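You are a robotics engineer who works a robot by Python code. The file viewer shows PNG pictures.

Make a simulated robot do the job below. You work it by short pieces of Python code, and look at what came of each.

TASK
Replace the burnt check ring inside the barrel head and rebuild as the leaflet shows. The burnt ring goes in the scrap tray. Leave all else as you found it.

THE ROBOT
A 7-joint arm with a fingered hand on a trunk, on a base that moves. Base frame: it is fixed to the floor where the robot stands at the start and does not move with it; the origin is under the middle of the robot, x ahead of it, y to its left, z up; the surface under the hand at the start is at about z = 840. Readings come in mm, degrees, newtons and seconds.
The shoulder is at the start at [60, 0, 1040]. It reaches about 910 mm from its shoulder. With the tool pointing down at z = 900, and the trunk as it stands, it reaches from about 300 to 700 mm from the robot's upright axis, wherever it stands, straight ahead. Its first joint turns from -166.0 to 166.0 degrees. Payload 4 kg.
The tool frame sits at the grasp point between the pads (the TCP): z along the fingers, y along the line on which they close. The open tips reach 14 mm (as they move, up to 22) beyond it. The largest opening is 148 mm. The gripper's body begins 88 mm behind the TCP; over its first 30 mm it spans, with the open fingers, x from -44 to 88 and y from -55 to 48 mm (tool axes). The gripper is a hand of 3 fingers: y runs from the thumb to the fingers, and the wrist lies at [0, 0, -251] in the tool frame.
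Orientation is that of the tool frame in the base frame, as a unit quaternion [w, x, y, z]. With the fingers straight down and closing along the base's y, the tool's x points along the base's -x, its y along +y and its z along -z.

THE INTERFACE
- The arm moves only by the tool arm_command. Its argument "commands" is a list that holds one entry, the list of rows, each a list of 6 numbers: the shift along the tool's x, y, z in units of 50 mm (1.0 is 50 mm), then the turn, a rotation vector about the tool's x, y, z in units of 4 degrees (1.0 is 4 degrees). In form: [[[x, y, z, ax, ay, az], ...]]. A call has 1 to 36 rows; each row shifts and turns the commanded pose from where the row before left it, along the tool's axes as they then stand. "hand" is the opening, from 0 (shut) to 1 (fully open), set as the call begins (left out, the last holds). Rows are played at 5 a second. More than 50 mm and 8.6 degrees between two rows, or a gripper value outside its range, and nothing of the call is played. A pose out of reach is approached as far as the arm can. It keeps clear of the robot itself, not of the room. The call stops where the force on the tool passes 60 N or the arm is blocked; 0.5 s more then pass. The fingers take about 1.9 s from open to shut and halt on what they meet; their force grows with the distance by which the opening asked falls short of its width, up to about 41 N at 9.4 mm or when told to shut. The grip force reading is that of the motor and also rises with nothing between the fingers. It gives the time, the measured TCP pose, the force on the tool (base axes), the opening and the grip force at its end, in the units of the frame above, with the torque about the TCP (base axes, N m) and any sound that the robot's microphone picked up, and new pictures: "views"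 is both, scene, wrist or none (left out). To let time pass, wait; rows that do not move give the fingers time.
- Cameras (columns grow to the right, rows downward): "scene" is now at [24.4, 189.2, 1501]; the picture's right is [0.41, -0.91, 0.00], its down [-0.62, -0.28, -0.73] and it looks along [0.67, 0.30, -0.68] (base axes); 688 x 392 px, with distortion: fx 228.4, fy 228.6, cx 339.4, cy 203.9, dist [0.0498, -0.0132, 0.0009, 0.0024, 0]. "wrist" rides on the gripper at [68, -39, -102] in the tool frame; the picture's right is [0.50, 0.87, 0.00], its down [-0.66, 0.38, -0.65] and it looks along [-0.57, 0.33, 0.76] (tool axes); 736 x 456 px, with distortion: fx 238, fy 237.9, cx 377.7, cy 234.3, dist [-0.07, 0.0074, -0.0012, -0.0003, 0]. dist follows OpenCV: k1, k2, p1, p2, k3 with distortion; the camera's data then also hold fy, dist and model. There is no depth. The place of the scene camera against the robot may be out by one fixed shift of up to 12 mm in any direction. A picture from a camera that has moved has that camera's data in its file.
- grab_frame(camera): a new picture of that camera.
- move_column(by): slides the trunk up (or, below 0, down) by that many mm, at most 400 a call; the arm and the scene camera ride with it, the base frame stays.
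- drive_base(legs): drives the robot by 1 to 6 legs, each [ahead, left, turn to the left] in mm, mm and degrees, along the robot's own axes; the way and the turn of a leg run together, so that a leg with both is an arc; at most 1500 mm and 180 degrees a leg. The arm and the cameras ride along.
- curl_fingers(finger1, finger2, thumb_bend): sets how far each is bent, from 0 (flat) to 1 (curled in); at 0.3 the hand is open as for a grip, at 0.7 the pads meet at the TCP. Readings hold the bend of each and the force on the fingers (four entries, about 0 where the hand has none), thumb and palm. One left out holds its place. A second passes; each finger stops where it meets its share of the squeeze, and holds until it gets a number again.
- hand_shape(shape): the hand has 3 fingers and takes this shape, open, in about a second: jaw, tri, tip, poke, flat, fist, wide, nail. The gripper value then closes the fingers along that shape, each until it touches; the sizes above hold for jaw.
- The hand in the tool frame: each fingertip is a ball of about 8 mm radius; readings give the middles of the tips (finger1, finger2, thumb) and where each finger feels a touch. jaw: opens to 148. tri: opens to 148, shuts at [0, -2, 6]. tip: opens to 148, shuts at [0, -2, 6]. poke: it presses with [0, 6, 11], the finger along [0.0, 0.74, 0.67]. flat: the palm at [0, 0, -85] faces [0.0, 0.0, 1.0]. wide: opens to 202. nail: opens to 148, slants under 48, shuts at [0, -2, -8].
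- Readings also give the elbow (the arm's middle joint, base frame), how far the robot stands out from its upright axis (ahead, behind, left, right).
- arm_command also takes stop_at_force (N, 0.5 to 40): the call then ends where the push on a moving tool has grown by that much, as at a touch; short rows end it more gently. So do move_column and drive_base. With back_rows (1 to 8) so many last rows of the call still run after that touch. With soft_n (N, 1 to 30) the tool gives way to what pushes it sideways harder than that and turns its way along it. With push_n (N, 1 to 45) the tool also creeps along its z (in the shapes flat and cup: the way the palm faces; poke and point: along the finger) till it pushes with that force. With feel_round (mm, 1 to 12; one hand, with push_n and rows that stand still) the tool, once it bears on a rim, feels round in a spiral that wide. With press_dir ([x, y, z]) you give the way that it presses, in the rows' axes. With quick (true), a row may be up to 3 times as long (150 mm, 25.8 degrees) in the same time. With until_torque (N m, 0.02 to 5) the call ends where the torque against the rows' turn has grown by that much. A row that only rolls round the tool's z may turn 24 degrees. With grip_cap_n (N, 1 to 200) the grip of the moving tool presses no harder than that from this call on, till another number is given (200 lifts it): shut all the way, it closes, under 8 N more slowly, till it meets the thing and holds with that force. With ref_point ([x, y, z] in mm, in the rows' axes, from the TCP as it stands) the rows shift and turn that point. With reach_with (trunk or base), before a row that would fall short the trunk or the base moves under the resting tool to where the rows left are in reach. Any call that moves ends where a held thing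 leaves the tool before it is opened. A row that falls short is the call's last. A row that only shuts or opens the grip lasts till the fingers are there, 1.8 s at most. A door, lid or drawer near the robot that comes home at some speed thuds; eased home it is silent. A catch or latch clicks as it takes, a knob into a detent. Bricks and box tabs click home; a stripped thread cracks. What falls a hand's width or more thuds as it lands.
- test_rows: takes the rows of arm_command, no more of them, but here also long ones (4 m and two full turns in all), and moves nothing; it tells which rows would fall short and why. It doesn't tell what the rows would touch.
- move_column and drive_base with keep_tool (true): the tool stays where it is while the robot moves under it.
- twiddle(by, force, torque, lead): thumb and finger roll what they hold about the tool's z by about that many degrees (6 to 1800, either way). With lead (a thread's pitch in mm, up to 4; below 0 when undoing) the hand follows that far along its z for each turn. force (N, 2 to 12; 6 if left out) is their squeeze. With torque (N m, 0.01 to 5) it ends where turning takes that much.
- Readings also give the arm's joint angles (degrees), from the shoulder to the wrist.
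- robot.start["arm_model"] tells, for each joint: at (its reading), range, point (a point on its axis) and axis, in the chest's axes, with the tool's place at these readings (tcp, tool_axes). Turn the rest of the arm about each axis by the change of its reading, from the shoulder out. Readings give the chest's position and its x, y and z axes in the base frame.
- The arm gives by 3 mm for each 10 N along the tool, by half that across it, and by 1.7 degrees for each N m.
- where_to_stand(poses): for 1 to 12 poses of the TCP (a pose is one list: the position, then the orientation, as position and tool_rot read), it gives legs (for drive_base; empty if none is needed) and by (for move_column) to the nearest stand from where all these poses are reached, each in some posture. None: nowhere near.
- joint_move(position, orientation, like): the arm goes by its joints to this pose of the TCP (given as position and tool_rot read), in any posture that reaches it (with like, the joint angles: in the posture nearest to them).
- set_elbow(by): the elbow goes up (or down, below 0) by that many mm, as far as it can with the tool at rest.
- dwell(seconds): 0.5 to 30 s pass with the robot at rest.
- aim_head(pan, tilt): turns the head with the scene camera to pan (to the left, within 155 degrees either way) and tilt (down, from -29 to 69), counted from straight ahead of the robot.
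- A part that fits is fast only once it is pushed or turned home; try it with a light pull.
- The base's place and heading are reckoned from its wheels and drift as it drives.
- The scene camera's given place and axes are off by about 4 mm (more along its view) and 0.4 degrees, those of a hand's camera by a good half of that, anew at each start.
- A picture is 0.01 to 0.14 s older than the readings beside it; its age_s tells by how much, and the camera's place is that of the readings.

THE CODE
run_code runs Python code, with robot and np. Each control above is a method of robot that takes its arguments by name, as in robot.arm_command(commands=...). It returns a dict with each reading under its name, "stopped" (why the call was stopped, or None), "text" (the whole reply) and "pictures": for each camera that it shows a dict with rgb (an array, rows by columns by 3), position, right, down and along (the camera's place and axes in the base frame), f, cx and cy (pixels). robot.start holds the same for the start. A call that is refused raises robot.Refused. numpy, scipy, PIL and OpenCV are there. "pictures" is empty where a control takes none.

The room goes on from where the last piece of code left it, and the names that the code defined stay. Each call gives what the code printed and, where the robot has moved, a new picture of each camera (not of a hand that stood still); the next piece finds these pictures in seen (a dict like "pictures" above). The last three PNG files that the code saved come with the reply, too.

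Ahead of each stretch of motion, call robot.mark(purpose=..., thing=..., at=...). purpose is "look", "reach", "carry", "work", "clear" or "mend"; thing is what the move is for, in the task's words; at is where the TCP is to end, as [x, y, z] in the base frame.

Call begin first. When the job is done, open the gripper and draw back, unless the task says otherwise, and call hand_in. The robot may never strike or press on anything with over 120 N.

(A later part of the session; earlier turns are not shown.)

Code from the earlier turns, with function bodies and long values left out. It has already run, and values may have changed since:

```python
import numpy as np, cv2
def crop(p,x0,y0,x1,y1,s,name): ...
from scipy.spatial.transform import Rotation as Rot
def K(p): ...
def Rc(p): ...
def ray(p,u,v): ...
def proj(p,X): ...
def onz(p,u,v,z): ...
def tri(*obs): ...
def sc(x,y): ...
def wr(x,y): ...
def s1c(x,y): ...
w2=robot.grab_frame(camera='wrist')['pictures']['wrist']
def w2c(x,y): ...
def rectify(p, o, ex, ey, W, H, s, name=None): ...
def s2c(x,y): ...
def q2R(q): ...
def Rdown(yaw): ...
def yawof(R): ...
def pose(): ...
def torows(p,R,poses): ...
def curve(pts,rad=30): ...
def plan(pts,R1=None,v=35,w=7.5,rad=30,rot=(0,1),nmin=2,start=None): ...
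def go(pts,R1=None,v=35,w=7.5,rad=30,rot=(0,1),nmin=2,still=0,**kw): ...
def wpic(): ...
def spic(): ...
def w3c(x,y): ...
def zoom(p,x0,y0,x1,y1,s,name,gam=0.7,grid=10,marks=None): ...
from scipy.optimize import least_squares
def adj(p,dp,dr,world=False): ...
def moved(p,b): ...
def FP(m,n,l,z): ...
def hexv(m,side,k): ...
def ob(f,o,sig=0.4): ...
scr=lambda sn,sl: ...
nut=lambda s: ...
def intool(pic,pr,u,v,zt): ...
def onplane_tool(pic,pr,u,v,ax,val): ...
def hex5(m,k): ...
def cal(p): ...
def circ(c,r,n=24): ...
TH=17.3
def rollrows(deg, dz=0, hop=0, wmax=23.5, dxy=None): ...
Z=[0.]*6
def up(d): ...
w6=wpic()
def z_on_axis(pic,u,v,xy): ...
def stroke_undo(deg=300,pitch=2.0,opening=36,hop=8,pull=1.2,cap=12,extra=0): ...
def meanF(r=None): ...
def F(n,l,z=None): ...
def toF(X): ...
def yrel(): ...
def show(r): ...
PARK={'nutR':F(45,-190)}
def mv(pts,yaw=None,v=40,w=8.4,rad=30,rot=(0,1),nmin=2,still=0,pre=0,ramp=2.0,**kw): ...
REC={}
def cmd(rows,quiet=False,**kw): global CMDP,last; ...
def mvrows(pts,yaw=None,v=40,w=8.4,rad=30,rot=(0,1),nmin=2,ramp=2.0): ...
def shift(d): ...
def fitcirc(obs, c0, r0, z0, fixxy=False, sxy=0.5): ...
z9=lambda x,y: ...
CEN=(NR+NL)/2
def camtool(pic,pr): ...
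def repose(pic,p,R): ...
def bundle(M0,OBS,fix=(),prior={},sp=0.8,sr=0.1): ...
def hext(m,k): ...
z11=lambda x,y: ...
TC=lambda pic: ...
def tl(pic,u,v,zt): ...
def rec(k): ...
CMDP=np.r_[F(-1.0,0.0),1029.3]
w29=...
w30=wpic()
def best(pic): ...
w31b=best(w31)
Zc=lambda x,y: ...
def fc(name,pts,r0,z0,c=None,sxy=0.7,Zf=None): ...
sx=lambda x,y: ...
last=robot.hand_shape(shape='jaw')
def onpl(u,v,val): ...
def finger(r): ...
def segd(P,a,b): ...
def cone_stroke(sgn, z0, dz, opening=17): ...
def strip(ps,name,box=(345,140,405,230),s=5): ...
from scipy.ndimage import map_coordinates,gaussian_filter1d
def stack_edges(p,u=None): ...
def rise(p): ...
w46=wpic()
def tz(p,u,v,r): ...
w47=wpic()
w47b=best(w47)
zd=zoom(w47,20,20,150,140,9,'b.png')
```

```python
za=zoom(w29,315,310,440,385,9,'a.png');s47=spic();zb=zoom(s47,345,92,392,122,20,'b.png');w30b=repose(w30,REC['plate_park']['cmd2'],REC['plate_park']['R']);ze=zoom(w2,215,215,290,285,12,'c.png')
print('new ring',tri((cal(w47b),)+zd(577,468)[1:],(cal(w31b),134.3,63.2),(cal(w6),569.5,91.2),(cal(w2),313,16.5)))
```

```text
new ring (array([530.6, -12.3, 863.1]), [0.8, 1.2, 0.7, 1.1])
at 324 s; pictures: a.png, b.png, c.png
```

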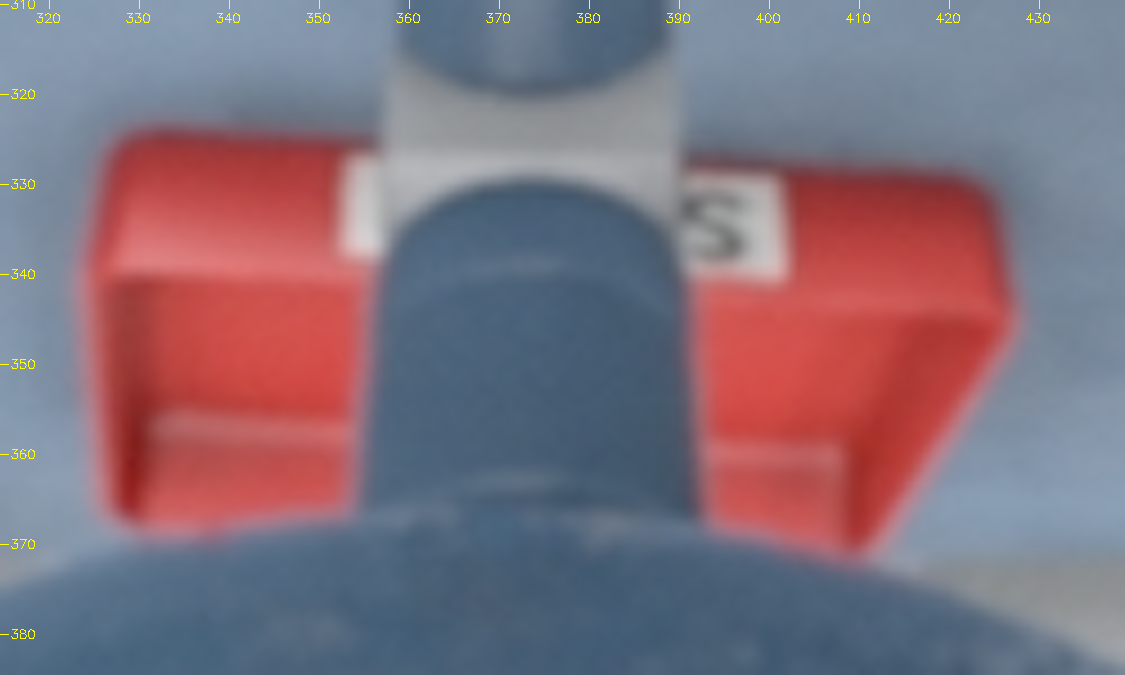

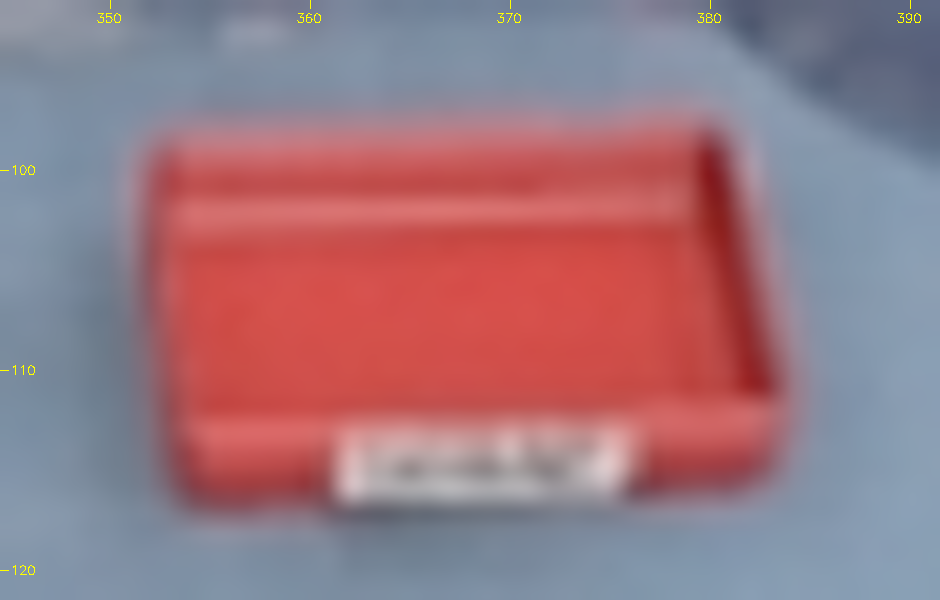

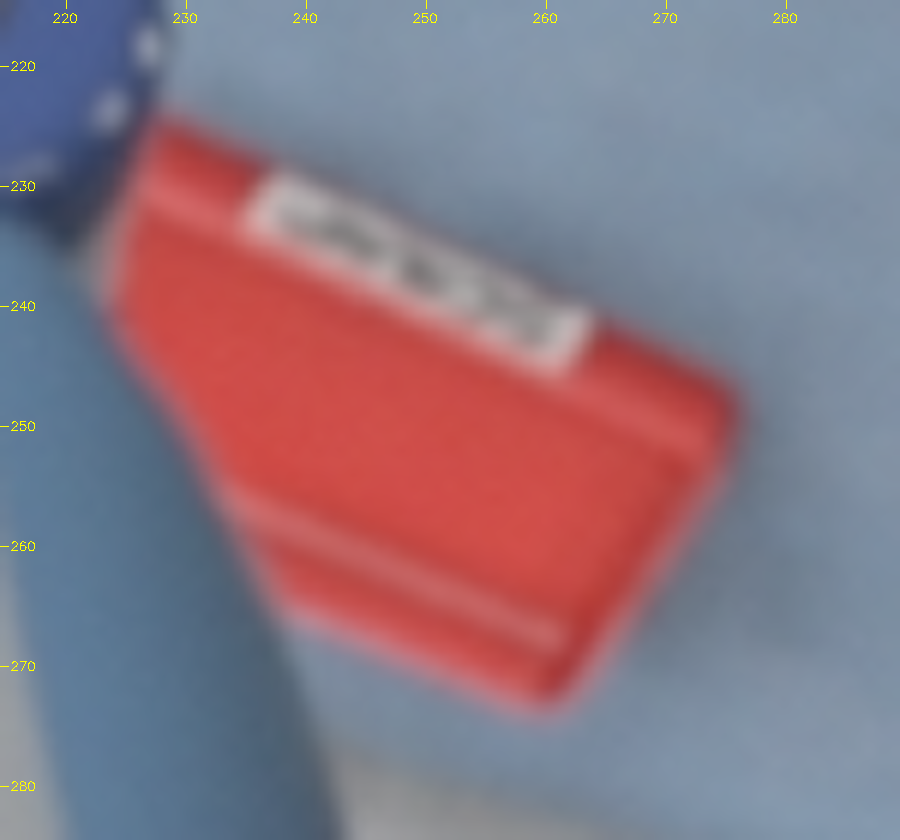

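```python
cc=lambda o:(cal(o[0]),)+o[1:]
for nm,o in [('FL',[za(1018,312),zb(165,432),ze(728,462)]),('FR',[za(82,262),zb(795,402)]),('BL',[za(870,570),zb(135,130),ze(558,720)]),('BR',[za(105,520),zb(730,108)])]:
    X,e=tri(*[cc(a) for a in o]);print(nm,toF(X),e)
print('foot',toF(onz(*cc(za(560,152)),840)))
def Rtilt(yaw,tilt,az):
    ax=np.array([np.sin(np.radians(TH+az)),-np.cos(np.radians(TH+az)),0])
    return Rot.from_rotvec(ax*tilt,degrees=True).as_matrix()@Rdown(TH+yaw)
print(Rtilt(-30,40,0)[:,2]*100)
for n_,tilt in [(390,35),(390,40),(390,45),(385,50)]:
    p,R=pose()
    rows=torows(CMDP,R,[(F(0,0,1050),R),(F(150,-230,1020),Rtilt(-30,tilt/2,0)),(F(n_,-232,920),Rtilt(-30,tilt,0)),(F(n_,-232,868),Rtilt(-30,tilt,0))])
    print(n_,tilt,robot.test_rows(commands=[rows])['text'])
```

```text
FL [ 368.9 -167.4  857.2] [1.6, 1.2, 0.8]
FR [ 354.9 -298.1  857.5] [0.5, 0.5]
BL [ 463.5 -179.   860.9] [1.5, 1.2, 1.3]
BR [ 455.7 -310.2  856.6] [0.3, 0.3]
foot [ 357.1 -233.1  840. ]
[ 61.4  19.1 -76.6]
390 35 every row is in reach
fingertips at the last pose, as now bent (base frame): [[956.0, 152.0, 856.0], [992.0, 139.0, 877.0], [969.0, 110.0, 856.0]]
390 40 every row is in reach
fingertips at the last pose, as now bent (base frame): [[957.0, 152.0, 855.0], [992.0, 139.0, 879.0], [970.0, 110.0, 855.0]]
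390 45 every row is in reach
fingertips at the last pose, as now bent (base frame): [[958.0, 152.0, 855.0], [991.0, 138.0, 881.0], [971.0, 110.0, 855.0]]
385 50 every row is in reach
fingertips at the last pose, as now bent (base frame): [[955.0, 151.0, 854.0], [984.0, 137.0, 883.0], [968.0, 109.0, 854.0]]
at 324 s; pictures: scene, wrist
```

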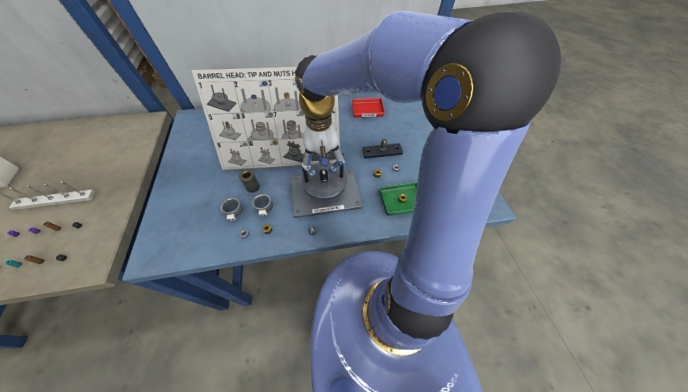

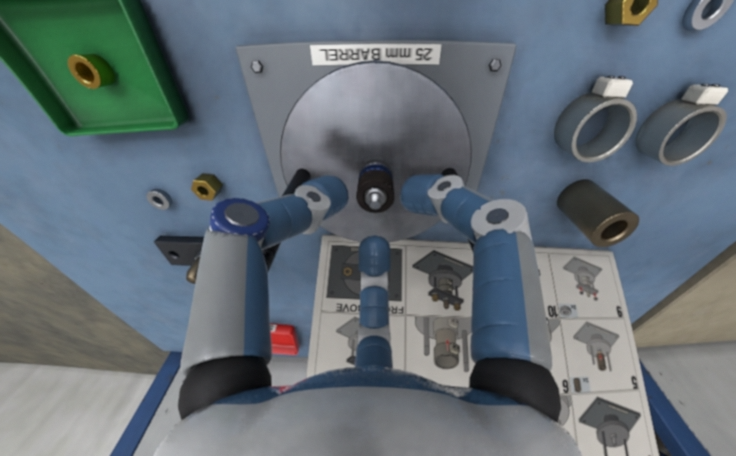

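```python
def go2(pts,R1,v=36,w=7,rad=40,rot=(0,1),nmin=2,still=0,test=False,**kw):
    rows=plan(pts,R1,v,w,rad,rot,nmin,start=(CMDP.copy(),pose()[1]))+[Z]*still
    if test: print(len(rows),robot.test_rows(commands=[rows])['text']);return
    return cmd(rows,**kw)
mv([F(0,0,947)],yaw=-30,v=10)
cmd([Z,Z],hand=0,grip_cap_n=12);print(last['fingertips'],last['finger forces'])
rec('ring_home')
SCR=F(400,-238,868)
robot.mark(purpose="carry",thing="burnt check ring",at=list(SCR))
cmd([up(2),up(3)]+[up(5)]*6,stop_at_force=6)
w48=wpic();zc=zoom(w48,330,130,420,250,9,'a.png')
go2([F(0,0,1045),F(60,-170,1045),F(300,-238,985),F(392,-238,905),SCR],Rtilt(-30,40,0),rot=(0.3,0.85),test=True)
```

```text
t 325.3 pos [528.0, 237.5, 946.9] F-frame [ 0.4 -1. ] yaw -30.3 tilt [-0.0, -0.2] F [0.7, -0.4, -0.3] T [-0.01, 0.04, 0.0] w 35.6 gf 0.0 stop None
      cmd [  0.1  -0.2 947. ]
t 326.9 pos [528.1, 237.6, 946.5] F-frame [ 0.5 -0.9] yaw -29.8 tilt [0.1, -0.1] F [-0.04, 0.04, 0.08] T [0.01, -0.02, 0.01] w 21.7 gf 12.3 stop None
    touch: [[10.7, 4.4, 4.7], [-9.7, 6.1, 4.3], [1.2, -12.2, 5.3]]
      cmd [  0.2  -0.4 946.9]
[[14.8, 9.3, 4.3], [-15.1, 8.2, 4.9], [0.2, -16.4, 4.3]] [10.1, 9.6, 0.1, 0.0, 9.8, 0.0]
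t 328.9 pos [527.9, 237.8, 981.5] F-frame [ 0.4 -0.6] yaw -29.8 tilt [0.1, -0.1] F [0.4, -0.2, -0.4] T [0.0, 0.02, 0.0] w 21.6 gf 11.6 stop None
    touch: [[10.2, 6.3, 5.4], [-10.7, 7.0, 4.6], [1.3, -11.3, 5.0]]
      cmd [  0.2  -0.4 981.8]
21 every row is in reach
fingertips at the last pose, as now bent (base frame): [[972.0, 143.0, 858.0], [996.0, 134.0, 875.0], [981.0, 114.0, 858.0]]
at 329 s; pictures: scene, wrist, a.png
```

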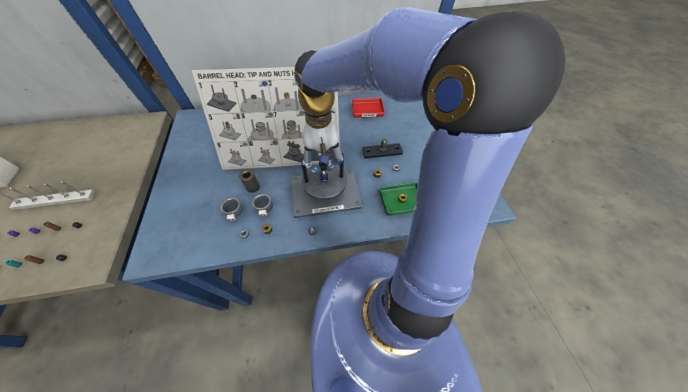

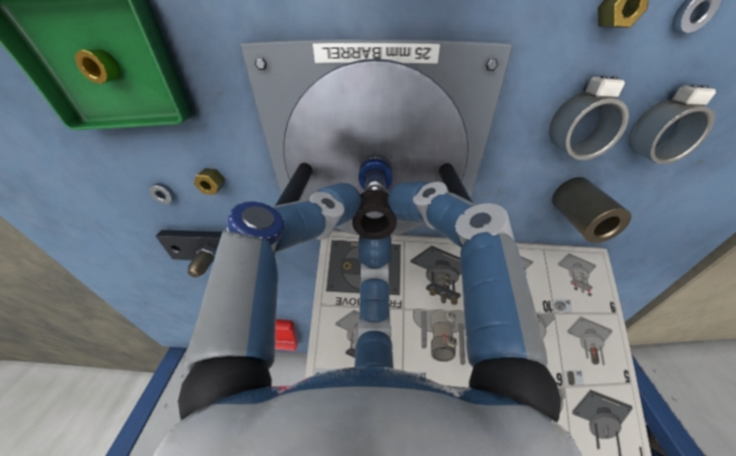

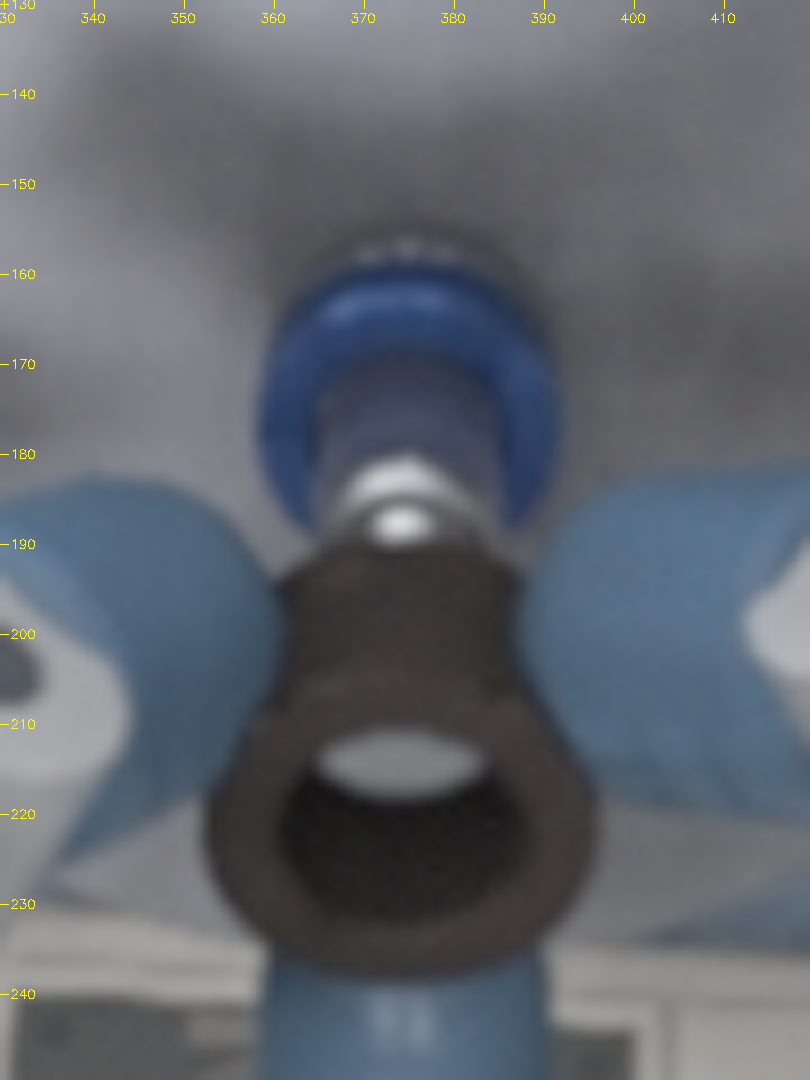

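```python
go2([F(0,0,1045),F(60,-170,1045),F(300,-238,985),F(398,-238,920),F(400,-238,884)],Rtilt(-30,40,0),rot=(0.3,0.88),v=34)
print(last['joint angles'],last['chest position'])
w49=wpic();s49=spic();zoom(s49,335,70,415,140,12,'a.png')
```

```text
t 333.6 pos [982.2, 126.7, 882.9] F-frame [ 401.1 -241.8] yaw -37.0 tilt [35.2, 10.9] F [0.1, 0.5, -0.6] T [-0.02, -0.04, 0.02] w 21.7 gf 11.9 stop None
    touch: [[10.3, 4.6, 4.8], [-9.9, 6.1, 5.3], [0.7, -11.8, 5.4]]
      cmd [ 400.3 -239.   883.7]
[19.9, 68.8, 25.2, 40.7, -21.3, 33.9, -64.4] [130.4, -11.4, 1041.8]
at 334 s; pictures: scene, wrist, a.png
```

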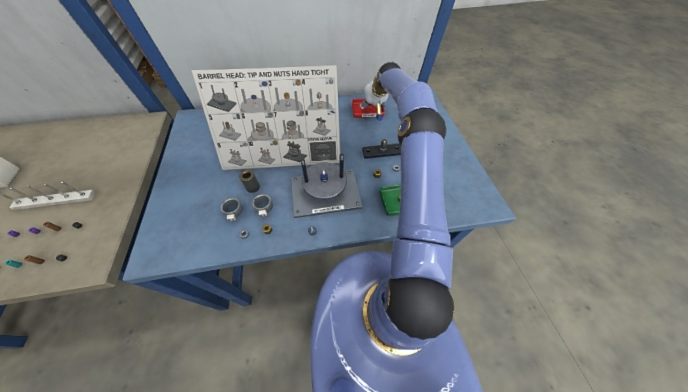

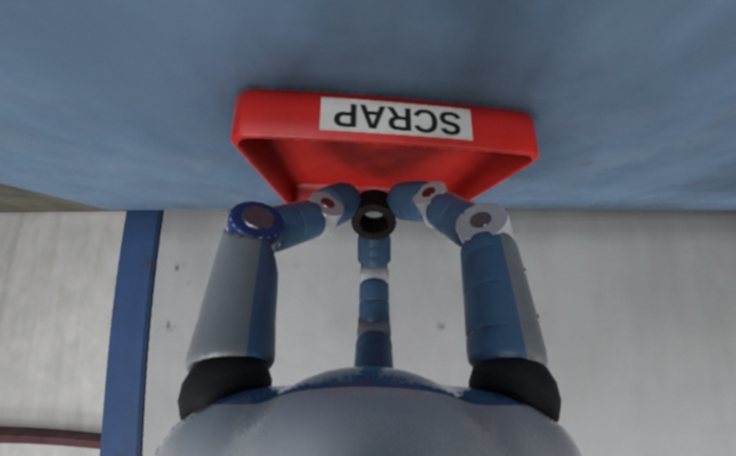

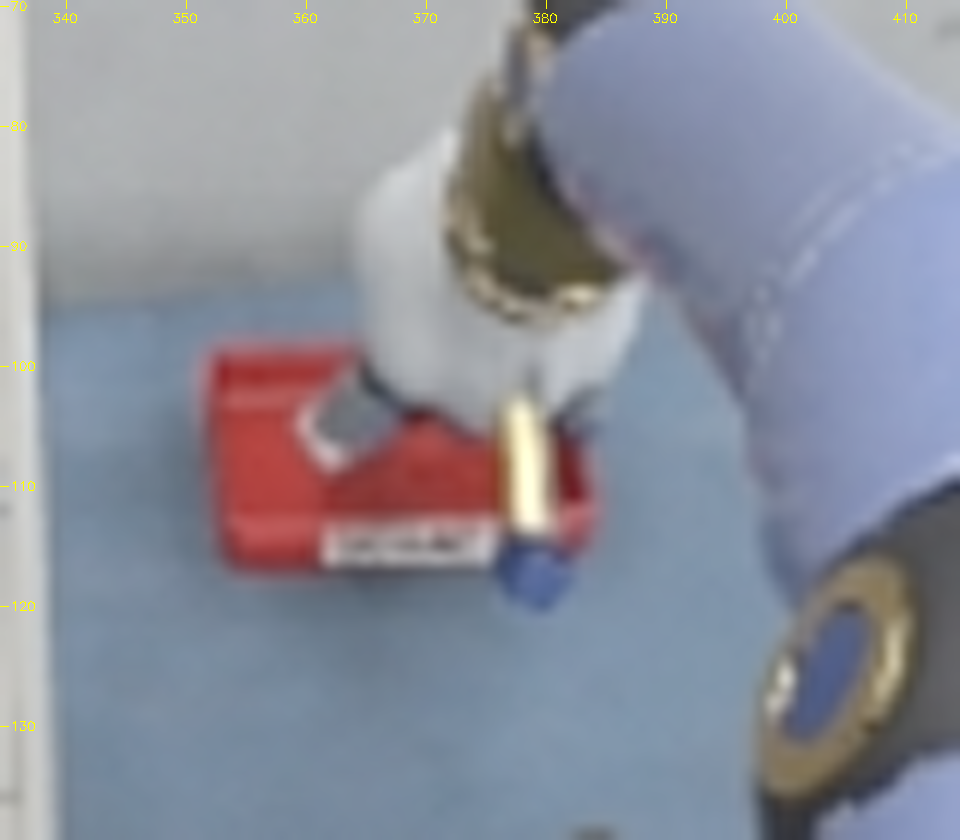

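```python
cmd([shift([0,0,-3])]*6,stop_at_force=2)
robot.mark(purpose="clear",thing="burnt check ring",at=list(F(380,-238,905)))
cmd([Z,Z,Z,shift([0,0,5]),shift([-3,-1,12])],hand=38/148)
w50=wpic();zoom(w50,250,110,520,290,4,'b.png')
RING=np.array([531.0,-13.0])
robot.mark(purpose="reach",thing="new check ring",at=[*RING,858])
go2([F(370,-238,950),F(150,-240,985),np.r_[RING,960],np.r_[RING,895]],Rdown(TH-30),rot=(0.08,0.7),v=36,still=1)
w51=wpic();w51b=best(w51);zc=zoom(w51,330,130,420,250,9,'a.png');zoom(spic(),335,70,415,140,12,'c.png')
```

```text
t 335.2 pos [979.4, 127.4, 866.0] F-frame [ 398.6 -240.3] yaw -37.0 tilt [35.2, 10.9] F [-0.6, -0.5, -0.5] T [-0.03, 0.0, -0.04] w 21.5 gf 12.1 stop None
    touch: [[10.5, 5.4, 4.7], [-10.5, 7.2, 5.3], [0.5, -11.0, 5.1]]
      cmd [ 399.9 -239.3  865.8]
t 337.5 pos [977.7, 126.6, 881.8] F-frame [ 396.8 -240.6] yaw -37.3 tilt [35.3, 11.0] F [-0.2, 0.5, 0.2] T [0.02, -0.02, 0.01] w 38.5 gf 0.1 stop None
      cmd [ 396.7 -239.7  882.5]
t 341.7 pos [530.8, -12.2, 896.6] F-frame [ -71.2 -240.2] yaw -30.0 tilt [-0.5, 0.1] F [-0.4, 0.1, -0.5] T [0.0, 0.0, -0.01] w 38.6 gf 0.0 stop None
      cmd [ -71.2 -240.8  895.4]
at 342 s; pictures: scene, wrist, b.png, a.png, c.png
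```

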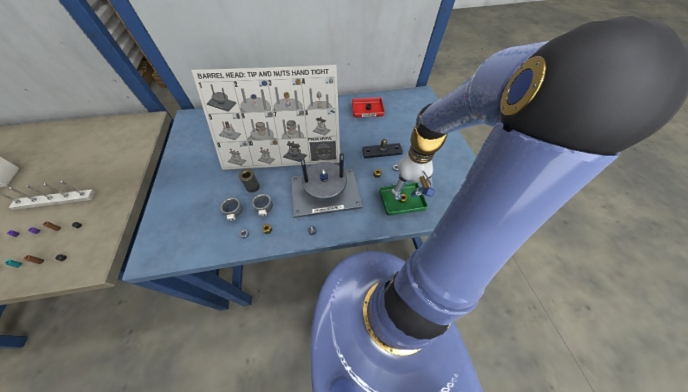

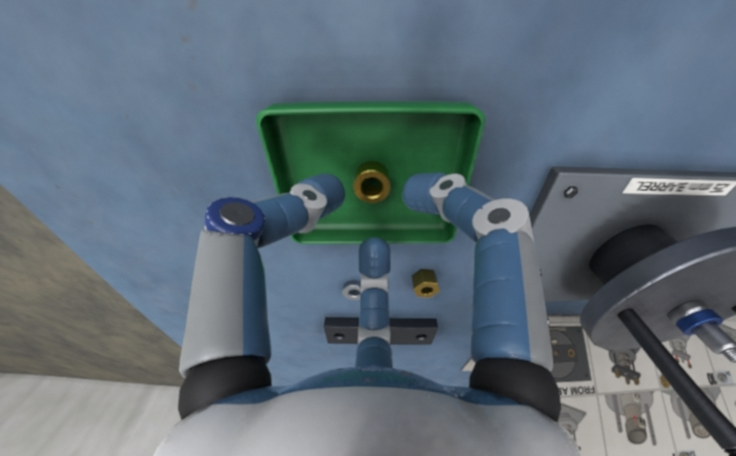

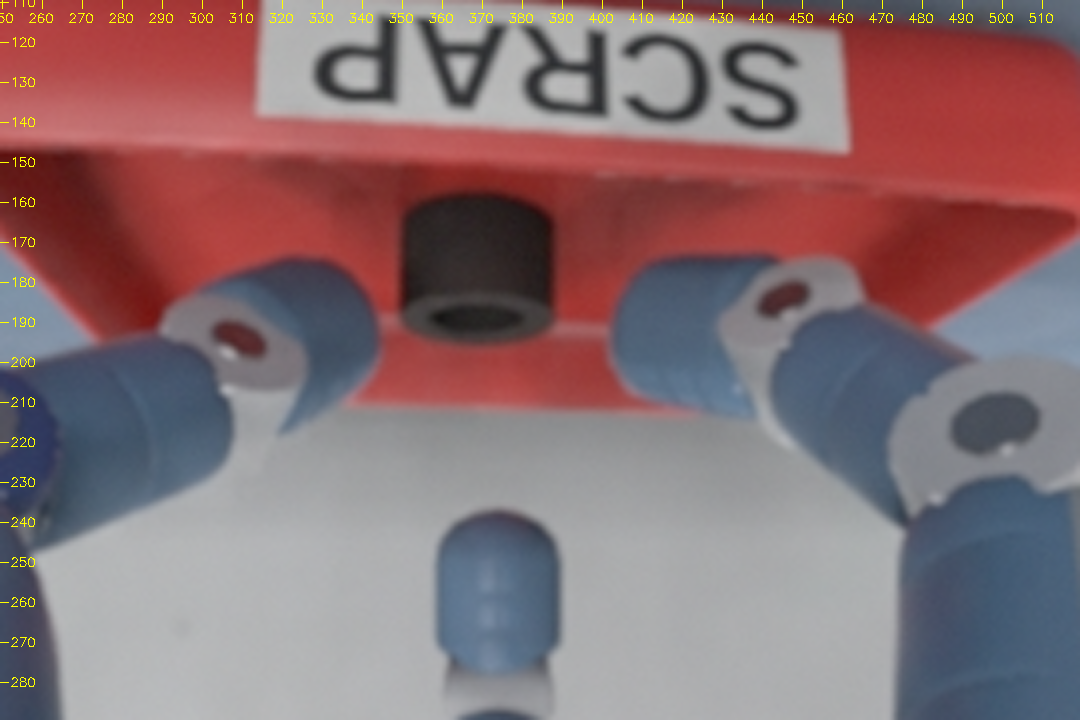

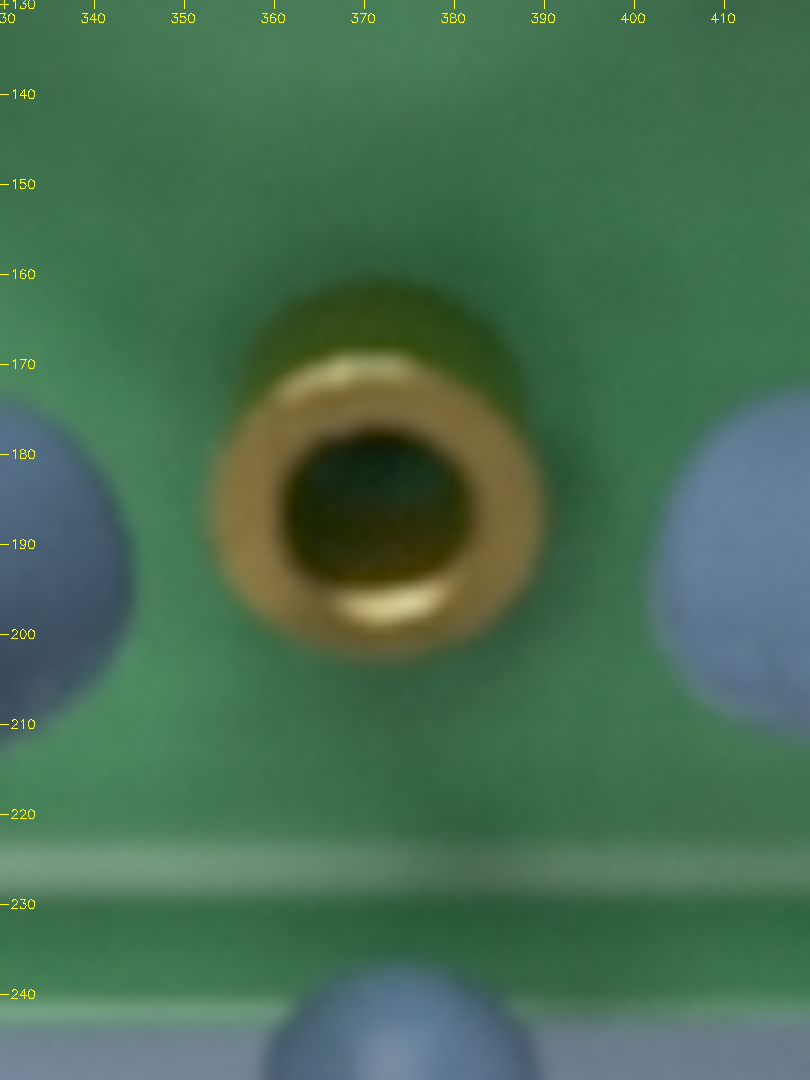

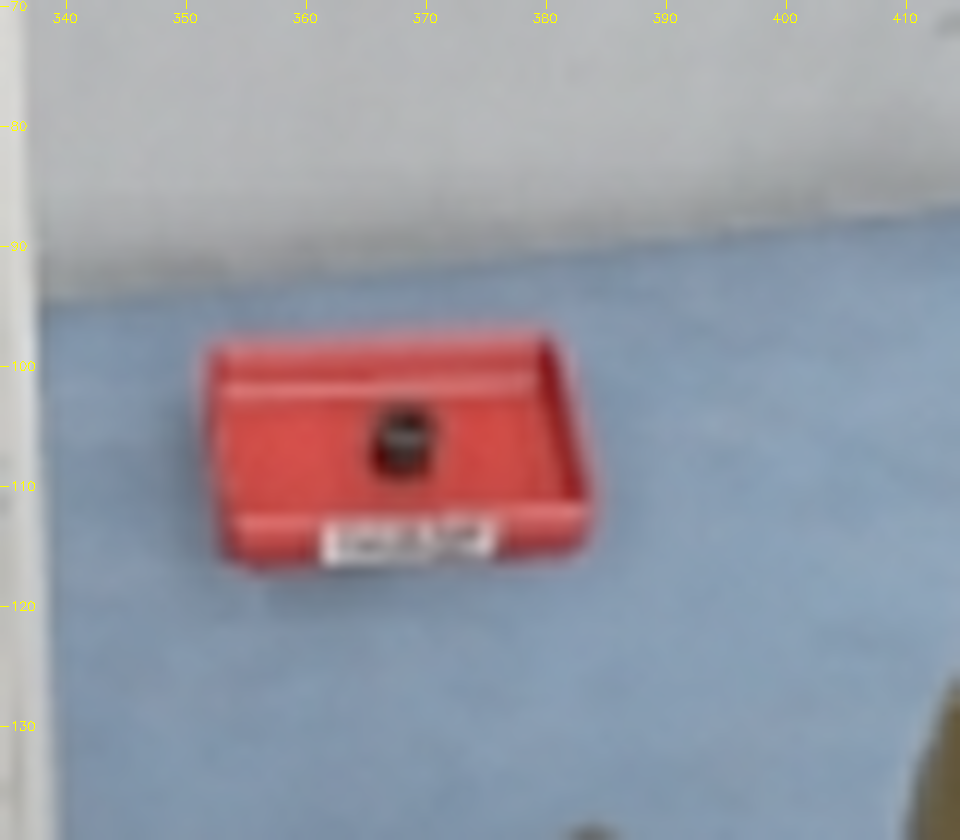

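```python
def fit_tool(p,pts,r=None,zt=None,x0=(0,0,20,12)):
    T=TC(p);rs=[ray(T,u,v) for u,v in pts]
    def un(x): return x[0],x[1],(zt if zt is not None else x[2]),(r if r is not None else x[3])
    def res(x):
        a,b,z,rr=un(x);return np.r_[[np.linalg.norm((o+d*(z-o[2])/d[2])[:2]-[a,b])-rr for o,d in rs],1e-4*(x[2:]-np.array(x0[2:]))]
    s=least_squares(res,np.array(x0,float));return np.array(un(s.x)),round(float(np.sqrt(np.mean(s.fun[:-2]**2))),2)
pts=[zc(*p)[1:] for p in [(207,510),(240,420),(300,370),(375,352),(470,380),(530,440),(549,510),(520,600),(455,648),(380,662),(290,638),(225,575)]]
print(fit_tool(w51,pts,r=12.3),fit_tool(w51,pts,zt=895.5-861))
z48=lambda x,y:(330+(x+.5)/9-.5,130+(y+.5)/9-.5)
print('old ring in hand',fit_tool(w48,[z48(*p) for p in [(204,830),(230,750),(400,668),(575,745),(600,830),(560,925),(480,970),(400,982),(300,962),(230,905)]],zt=-1.3))
print('3d',tri((cal(w51b),371.6,186.3),(cal(w47b),)+zd(577,468)[1:],(cal(w31b),134.3,63.2),(cal(w6),569.5,91.2)))
print('bottom front',tz(w51,371.6,160.5,12.3),'top front',tz(w51,371.6,168.7,12.3))
```

```text
(array([ 2.7, -4.5, 30.7, 12.3]), 0.13) (array([ 0.8, -3.5, 34.5, 12.6]), 0.14)
old ring in hand (array([ 0.4, -0.9, -1.3, 12.1]), 0.1)
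3d (array([530.3, -14.8, 860. ]), [1.5, 1.7, 1.6, 1.6])
bottom front 53.5687867008879 top front 40.69686113841499
at 342 s; pictures: none, as the robot has not moved
```

```python
def toolshift(x,y): return (pose()[1]@np.array([x,y,0]))[:2]
g=CMDP[:2]+toolshift(1.0,-2.8)
mv([np.r_[g,868]],yaw=-30,v=12)
w52=wpic()
cmd([up(-3),up(-3),up(-2.5)],stop_at_force=2)
if last['stopped']: cmd([up(1.2)])
cmd([Z,Z],hand=0,grip_cap_n=12);print(last['fingertips'],last['finger forces'])
w53=wpic();zc=zoom(w53,330,150,420,260,9,'a.png');zoom(REC['ring_home']['pic'],330,150,420,260,9,'b.png')
```

```text
t 343.0 pos [530.2, -16.6, 869.0] F-frame [ -73.1 -244.2] yaw -30.0 tilt [0.1, -0.0] F [0.4, -0.2, 0.8] T [0.01, -0.01, -0.02] w 38.6 gf 0.0 stop None
      cmd [ -73.4 -243.1  868.2]
t 344.1 pos [529.1, -15.5, 861.2] F-frame [ -73.8 -242.8] yaw -30.0 tilt [0.1, 0.1] F [0.0, 0.1, 0.3] T [-0.03, -0.04, 0.04] w 38.6 gf 0.1 stop None
      cmd [ -73.5 -243.   860.1]
t 345.4 pos [529.0, -15.5, 861.0] F-frame [ -73.9 -242.8] yaw -30.0 tilt [0.1, 0.1] F [-0.14, -0.06, 0.31] T [0.05, 0.0, 0.0] w 18.9 gf 11.6 stop None
    touch: [[9.7, 5.1, 6.9], [-11.4, 5.6, 6.1], [1.1, -11.9, 6.0]]
      cmd [ -73.6 -243.   860.3]
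[[14.1, 7.7, 6.3], [-15.4, 9.3, 5.7], [-0.4, -17.4, 6.5]] [10.7, 10.9, 0.0, 0.1, 11.2, 0.1]
at 345 s; pictures: scene, wrist, a.png, b.png
```

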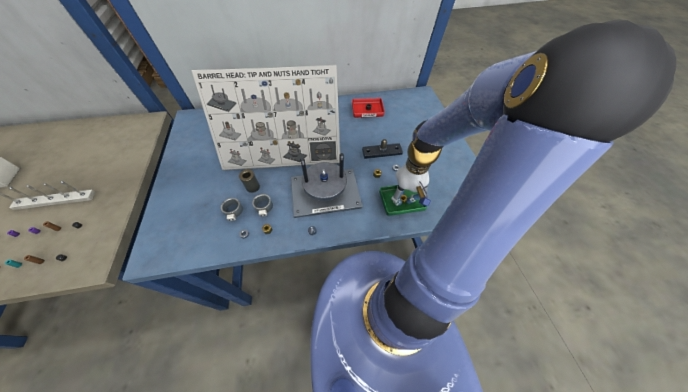

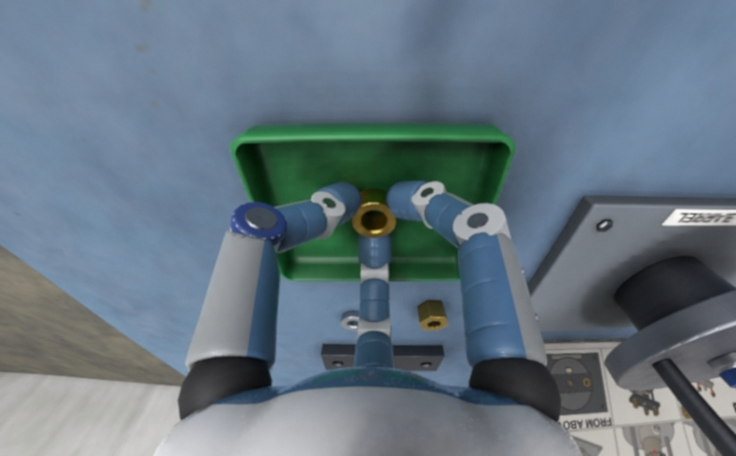

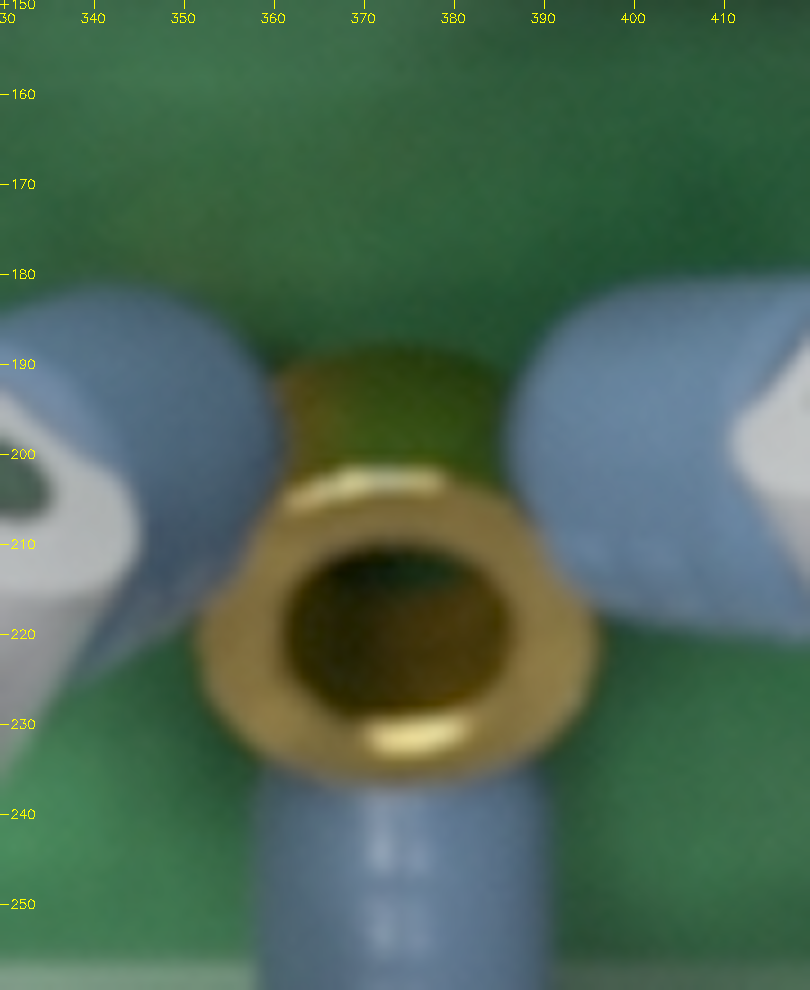

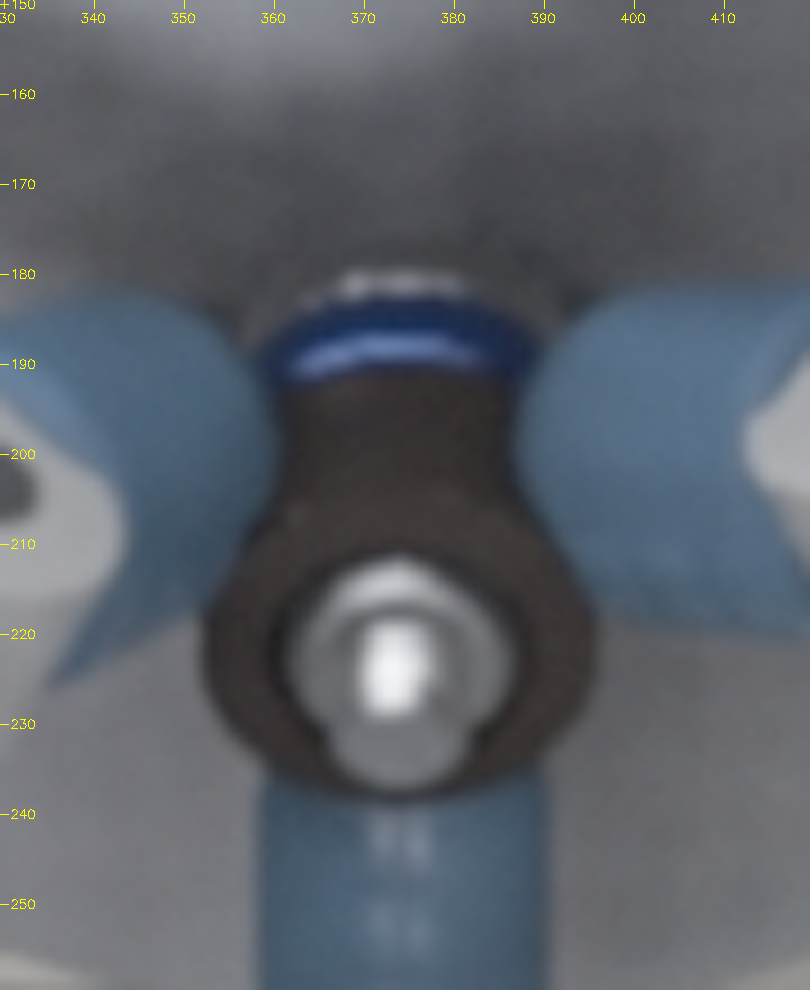

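```python
robot.mark(purpose="carry",thing="new check ring",at=[*CEN,948.5])
mv([np.r_[CMDP[:2],960],F(-40,-140,1045),F(0.2,-0.4,1045),F(0.2,-0.4,982)],yaw=-30,rad=35,v=36,ramp=2.5,still=1)
w54=wpic();zc=zoom(w54,330,130,420,250,9,'a.png')
def blue_c(p,box=(350,150,400,195)):
    im=p['rgb'][box[1]:box[3],box[0]:box[2]].astype(np.float32);im=cv2.resize(im,None,fx=8,fy=8,interpolation=cv2.INTER_CUBIC)
    return im
def blue_metrics(p,vrow):
    im=p['rgb'].astype(float);us=np.arange(350,400,.05)
    b=np.array([map_coordinates(im[...,c],[np.full_like(us,vrow),us],order=3) for c in range(3)]);d=(b[2]-b[0])/(b.sum(0)+30)
    k=np.where(d>0.12)[0];vs=np.arange(145,175,.05);uc=(us[k[0]]+us[k[-1]])/2
    b=np.array([map_coordinates(im[...,c],[vs,np.full_like(vs,uc)],order=3) for c in range(3)]);d=(b[2]-b[0])/(b.sum(0)+30)
    return round(uc,2),round(us[k[-1]]-us[k[0]],2),round(vs[np.where(d>0.12)[0][0]],2)
print(blue_metrics(w48,174),blue_metrics(w54,174))
```

```text
t 348.9 pos [527.5, 238.4, 979.3] F-frame [0.2 0.1] yaw -30.0 tilt [0.1, -0.0] F [-0.6, -0.1, -0.7] T [0.02, -0.01, -0.01] w 19.0 gf 12.6 stop None
    touch: [[9.9, 4.2, 5.5], [-10.5, 5.4, 6.1], [0.8, -12.4, 5.7]]
      cmd [  0.2  -0.3 981.3]
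(np.float64(375.08), np.float64(33.65), np.float64(158.5)) (np.float64(374.28), np.float64(33.45), np.float64(159.4))
at 349 s; pictures: scene, wrist, a.png
```

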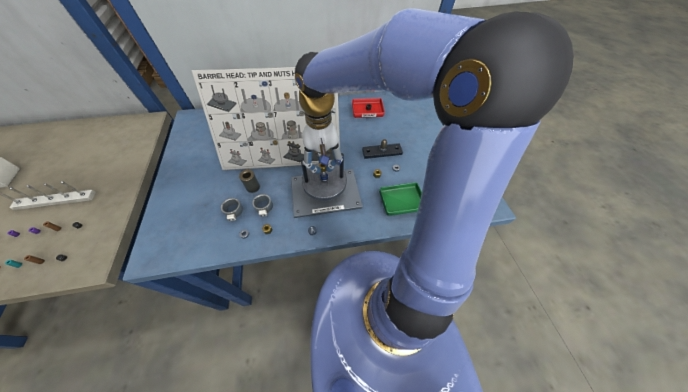

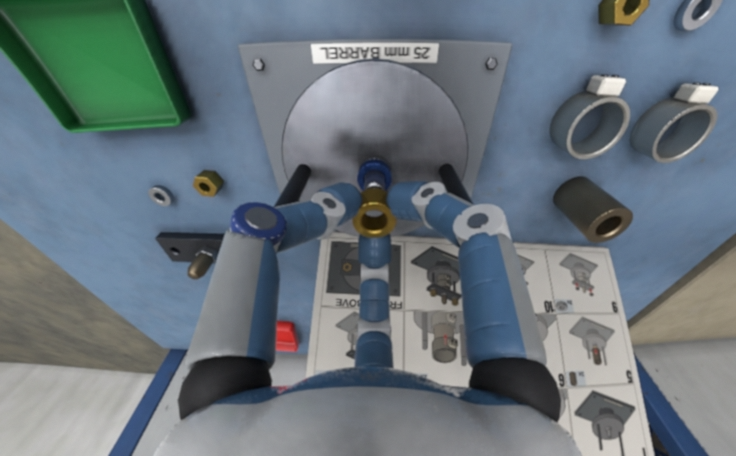

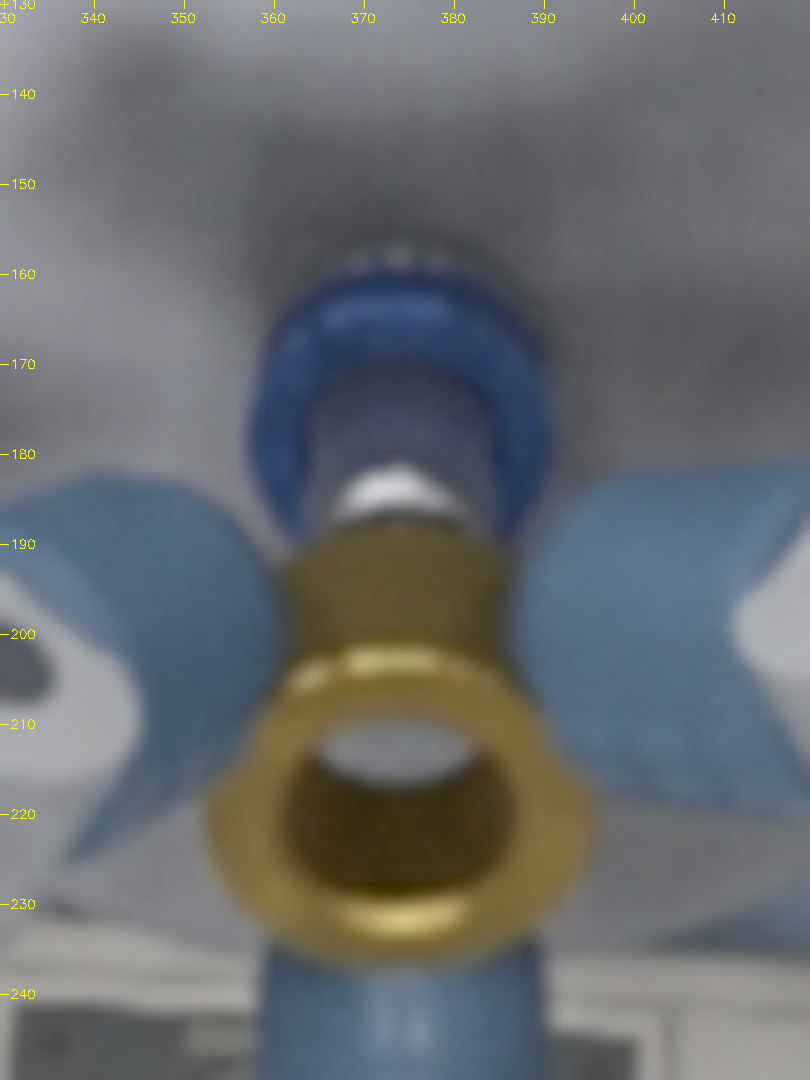

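```python
mv([CMDP+np.r_[F(0,-0.3)-CEN,-12]],v=6,quiet=True)
cmd([up(-3)]*9,stop_at_force=3);print(last['fingertips'])
w55=wpic();zc=zoom(w55,330,150,420,260,9,'a.png')
```

```text
t 352.3 pos [527.8, 240.2, 946.7] F-frame [1.  1.7] yaw -30.0 tilt [0.1, -0.0] F [-0.7, -0.1, 1.7] T [-0.01, 0.02, 0.01] w 20.0 gf 12.4 stop stopped in row 9: the force on the tool changed by as much as was asked; the commanded pose now lies on the row's line, as far along as the tool got
    touch: [[9.6, 4.7, 4.8], [-11.1, 4.9, 5.6], [1.6, -12.2, 5.9]]
    stopped in row 9: the force on the tool changed by as much as was asked; the commanded pose now lies on the row's line, as far along as the tool got
      cmd [  0.3  -0.3 946.7]
[[14.8, 8.0, 5.1], [-14.9, 8.2, 5.4], [-0.4, -17.4, 6.5]]
at 352 s; pictures: scene, wrist, a.png
```

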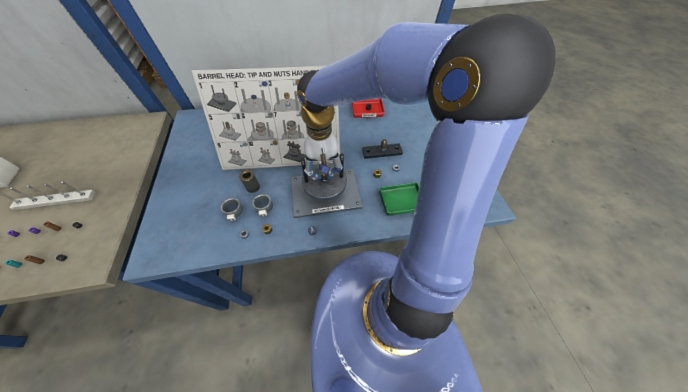

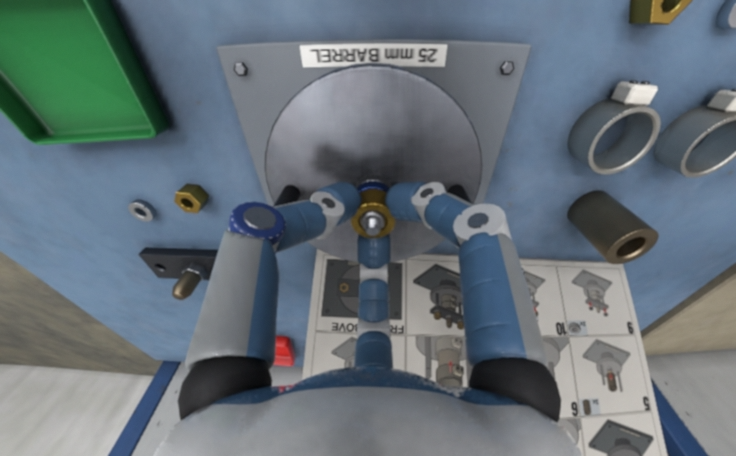

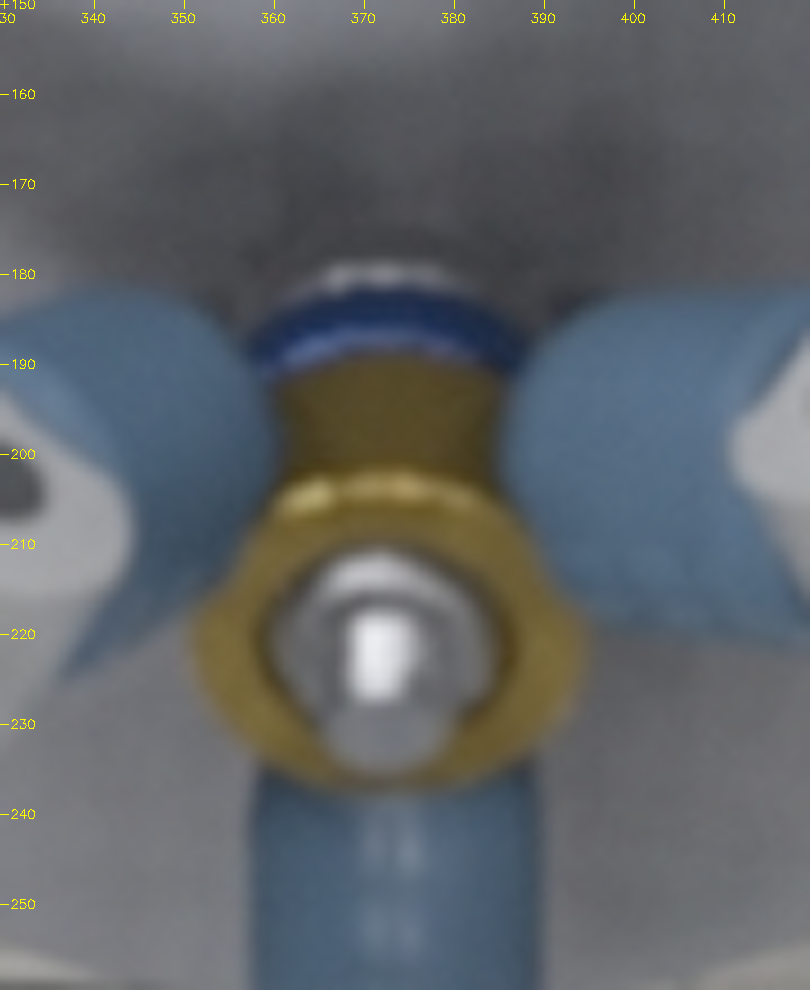

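```python
robot.mark(purpose="clear",thing="new check ring",at=[*CEN,975])
cmd([Z,Z,up(6),up(16)],hand=35/148)
w56=wpic()
robot.mark(purpose="reach",thing="tip",at=[*F(-135,60),856])
mv([F(0,0,1035),F(-120,30,1025),F(-135,60,950),F(-135,60,885)],yaw=30,rad=30,v=34,rot=(0.3,0.95),still=1)
w57=wpic();zc=zoom(w57,330,130,420,250,9,'a.png',marks=proj(TC(w57),[[0,-1,CMDP[2]-871]]+list(circ([0,-1,CMDP[2]-854],12.2))));zoom(w56,330,130,420,250,9,'b.png')
```

```text
t 354.4 pos [527.1, 238.4, 970.2] F-frame [-0.2  0.2] yaw -30.0 tilt [0.1, 0.1] F [0.0, -0.4, -0.7] T [-0.05, 0.04, 0.0] w 34.1 gf 0.0 stop None
      cmd [  0.2  -0.2 969.1]
t 357.3 pos [377.8, 255.9, 885.7] F-frame [-137.6   61.3] yaw 30.0 tilt [-0.4, -0.2] F [-0.2, -0.4, 0.0] T [0.01, 0.0, -0.01] w 34.3 gf 0.0 stop None
      cmd [-135.6   60.3  885.2]
at 357 s; pictures: scene, wrist, a.png, b.png
```

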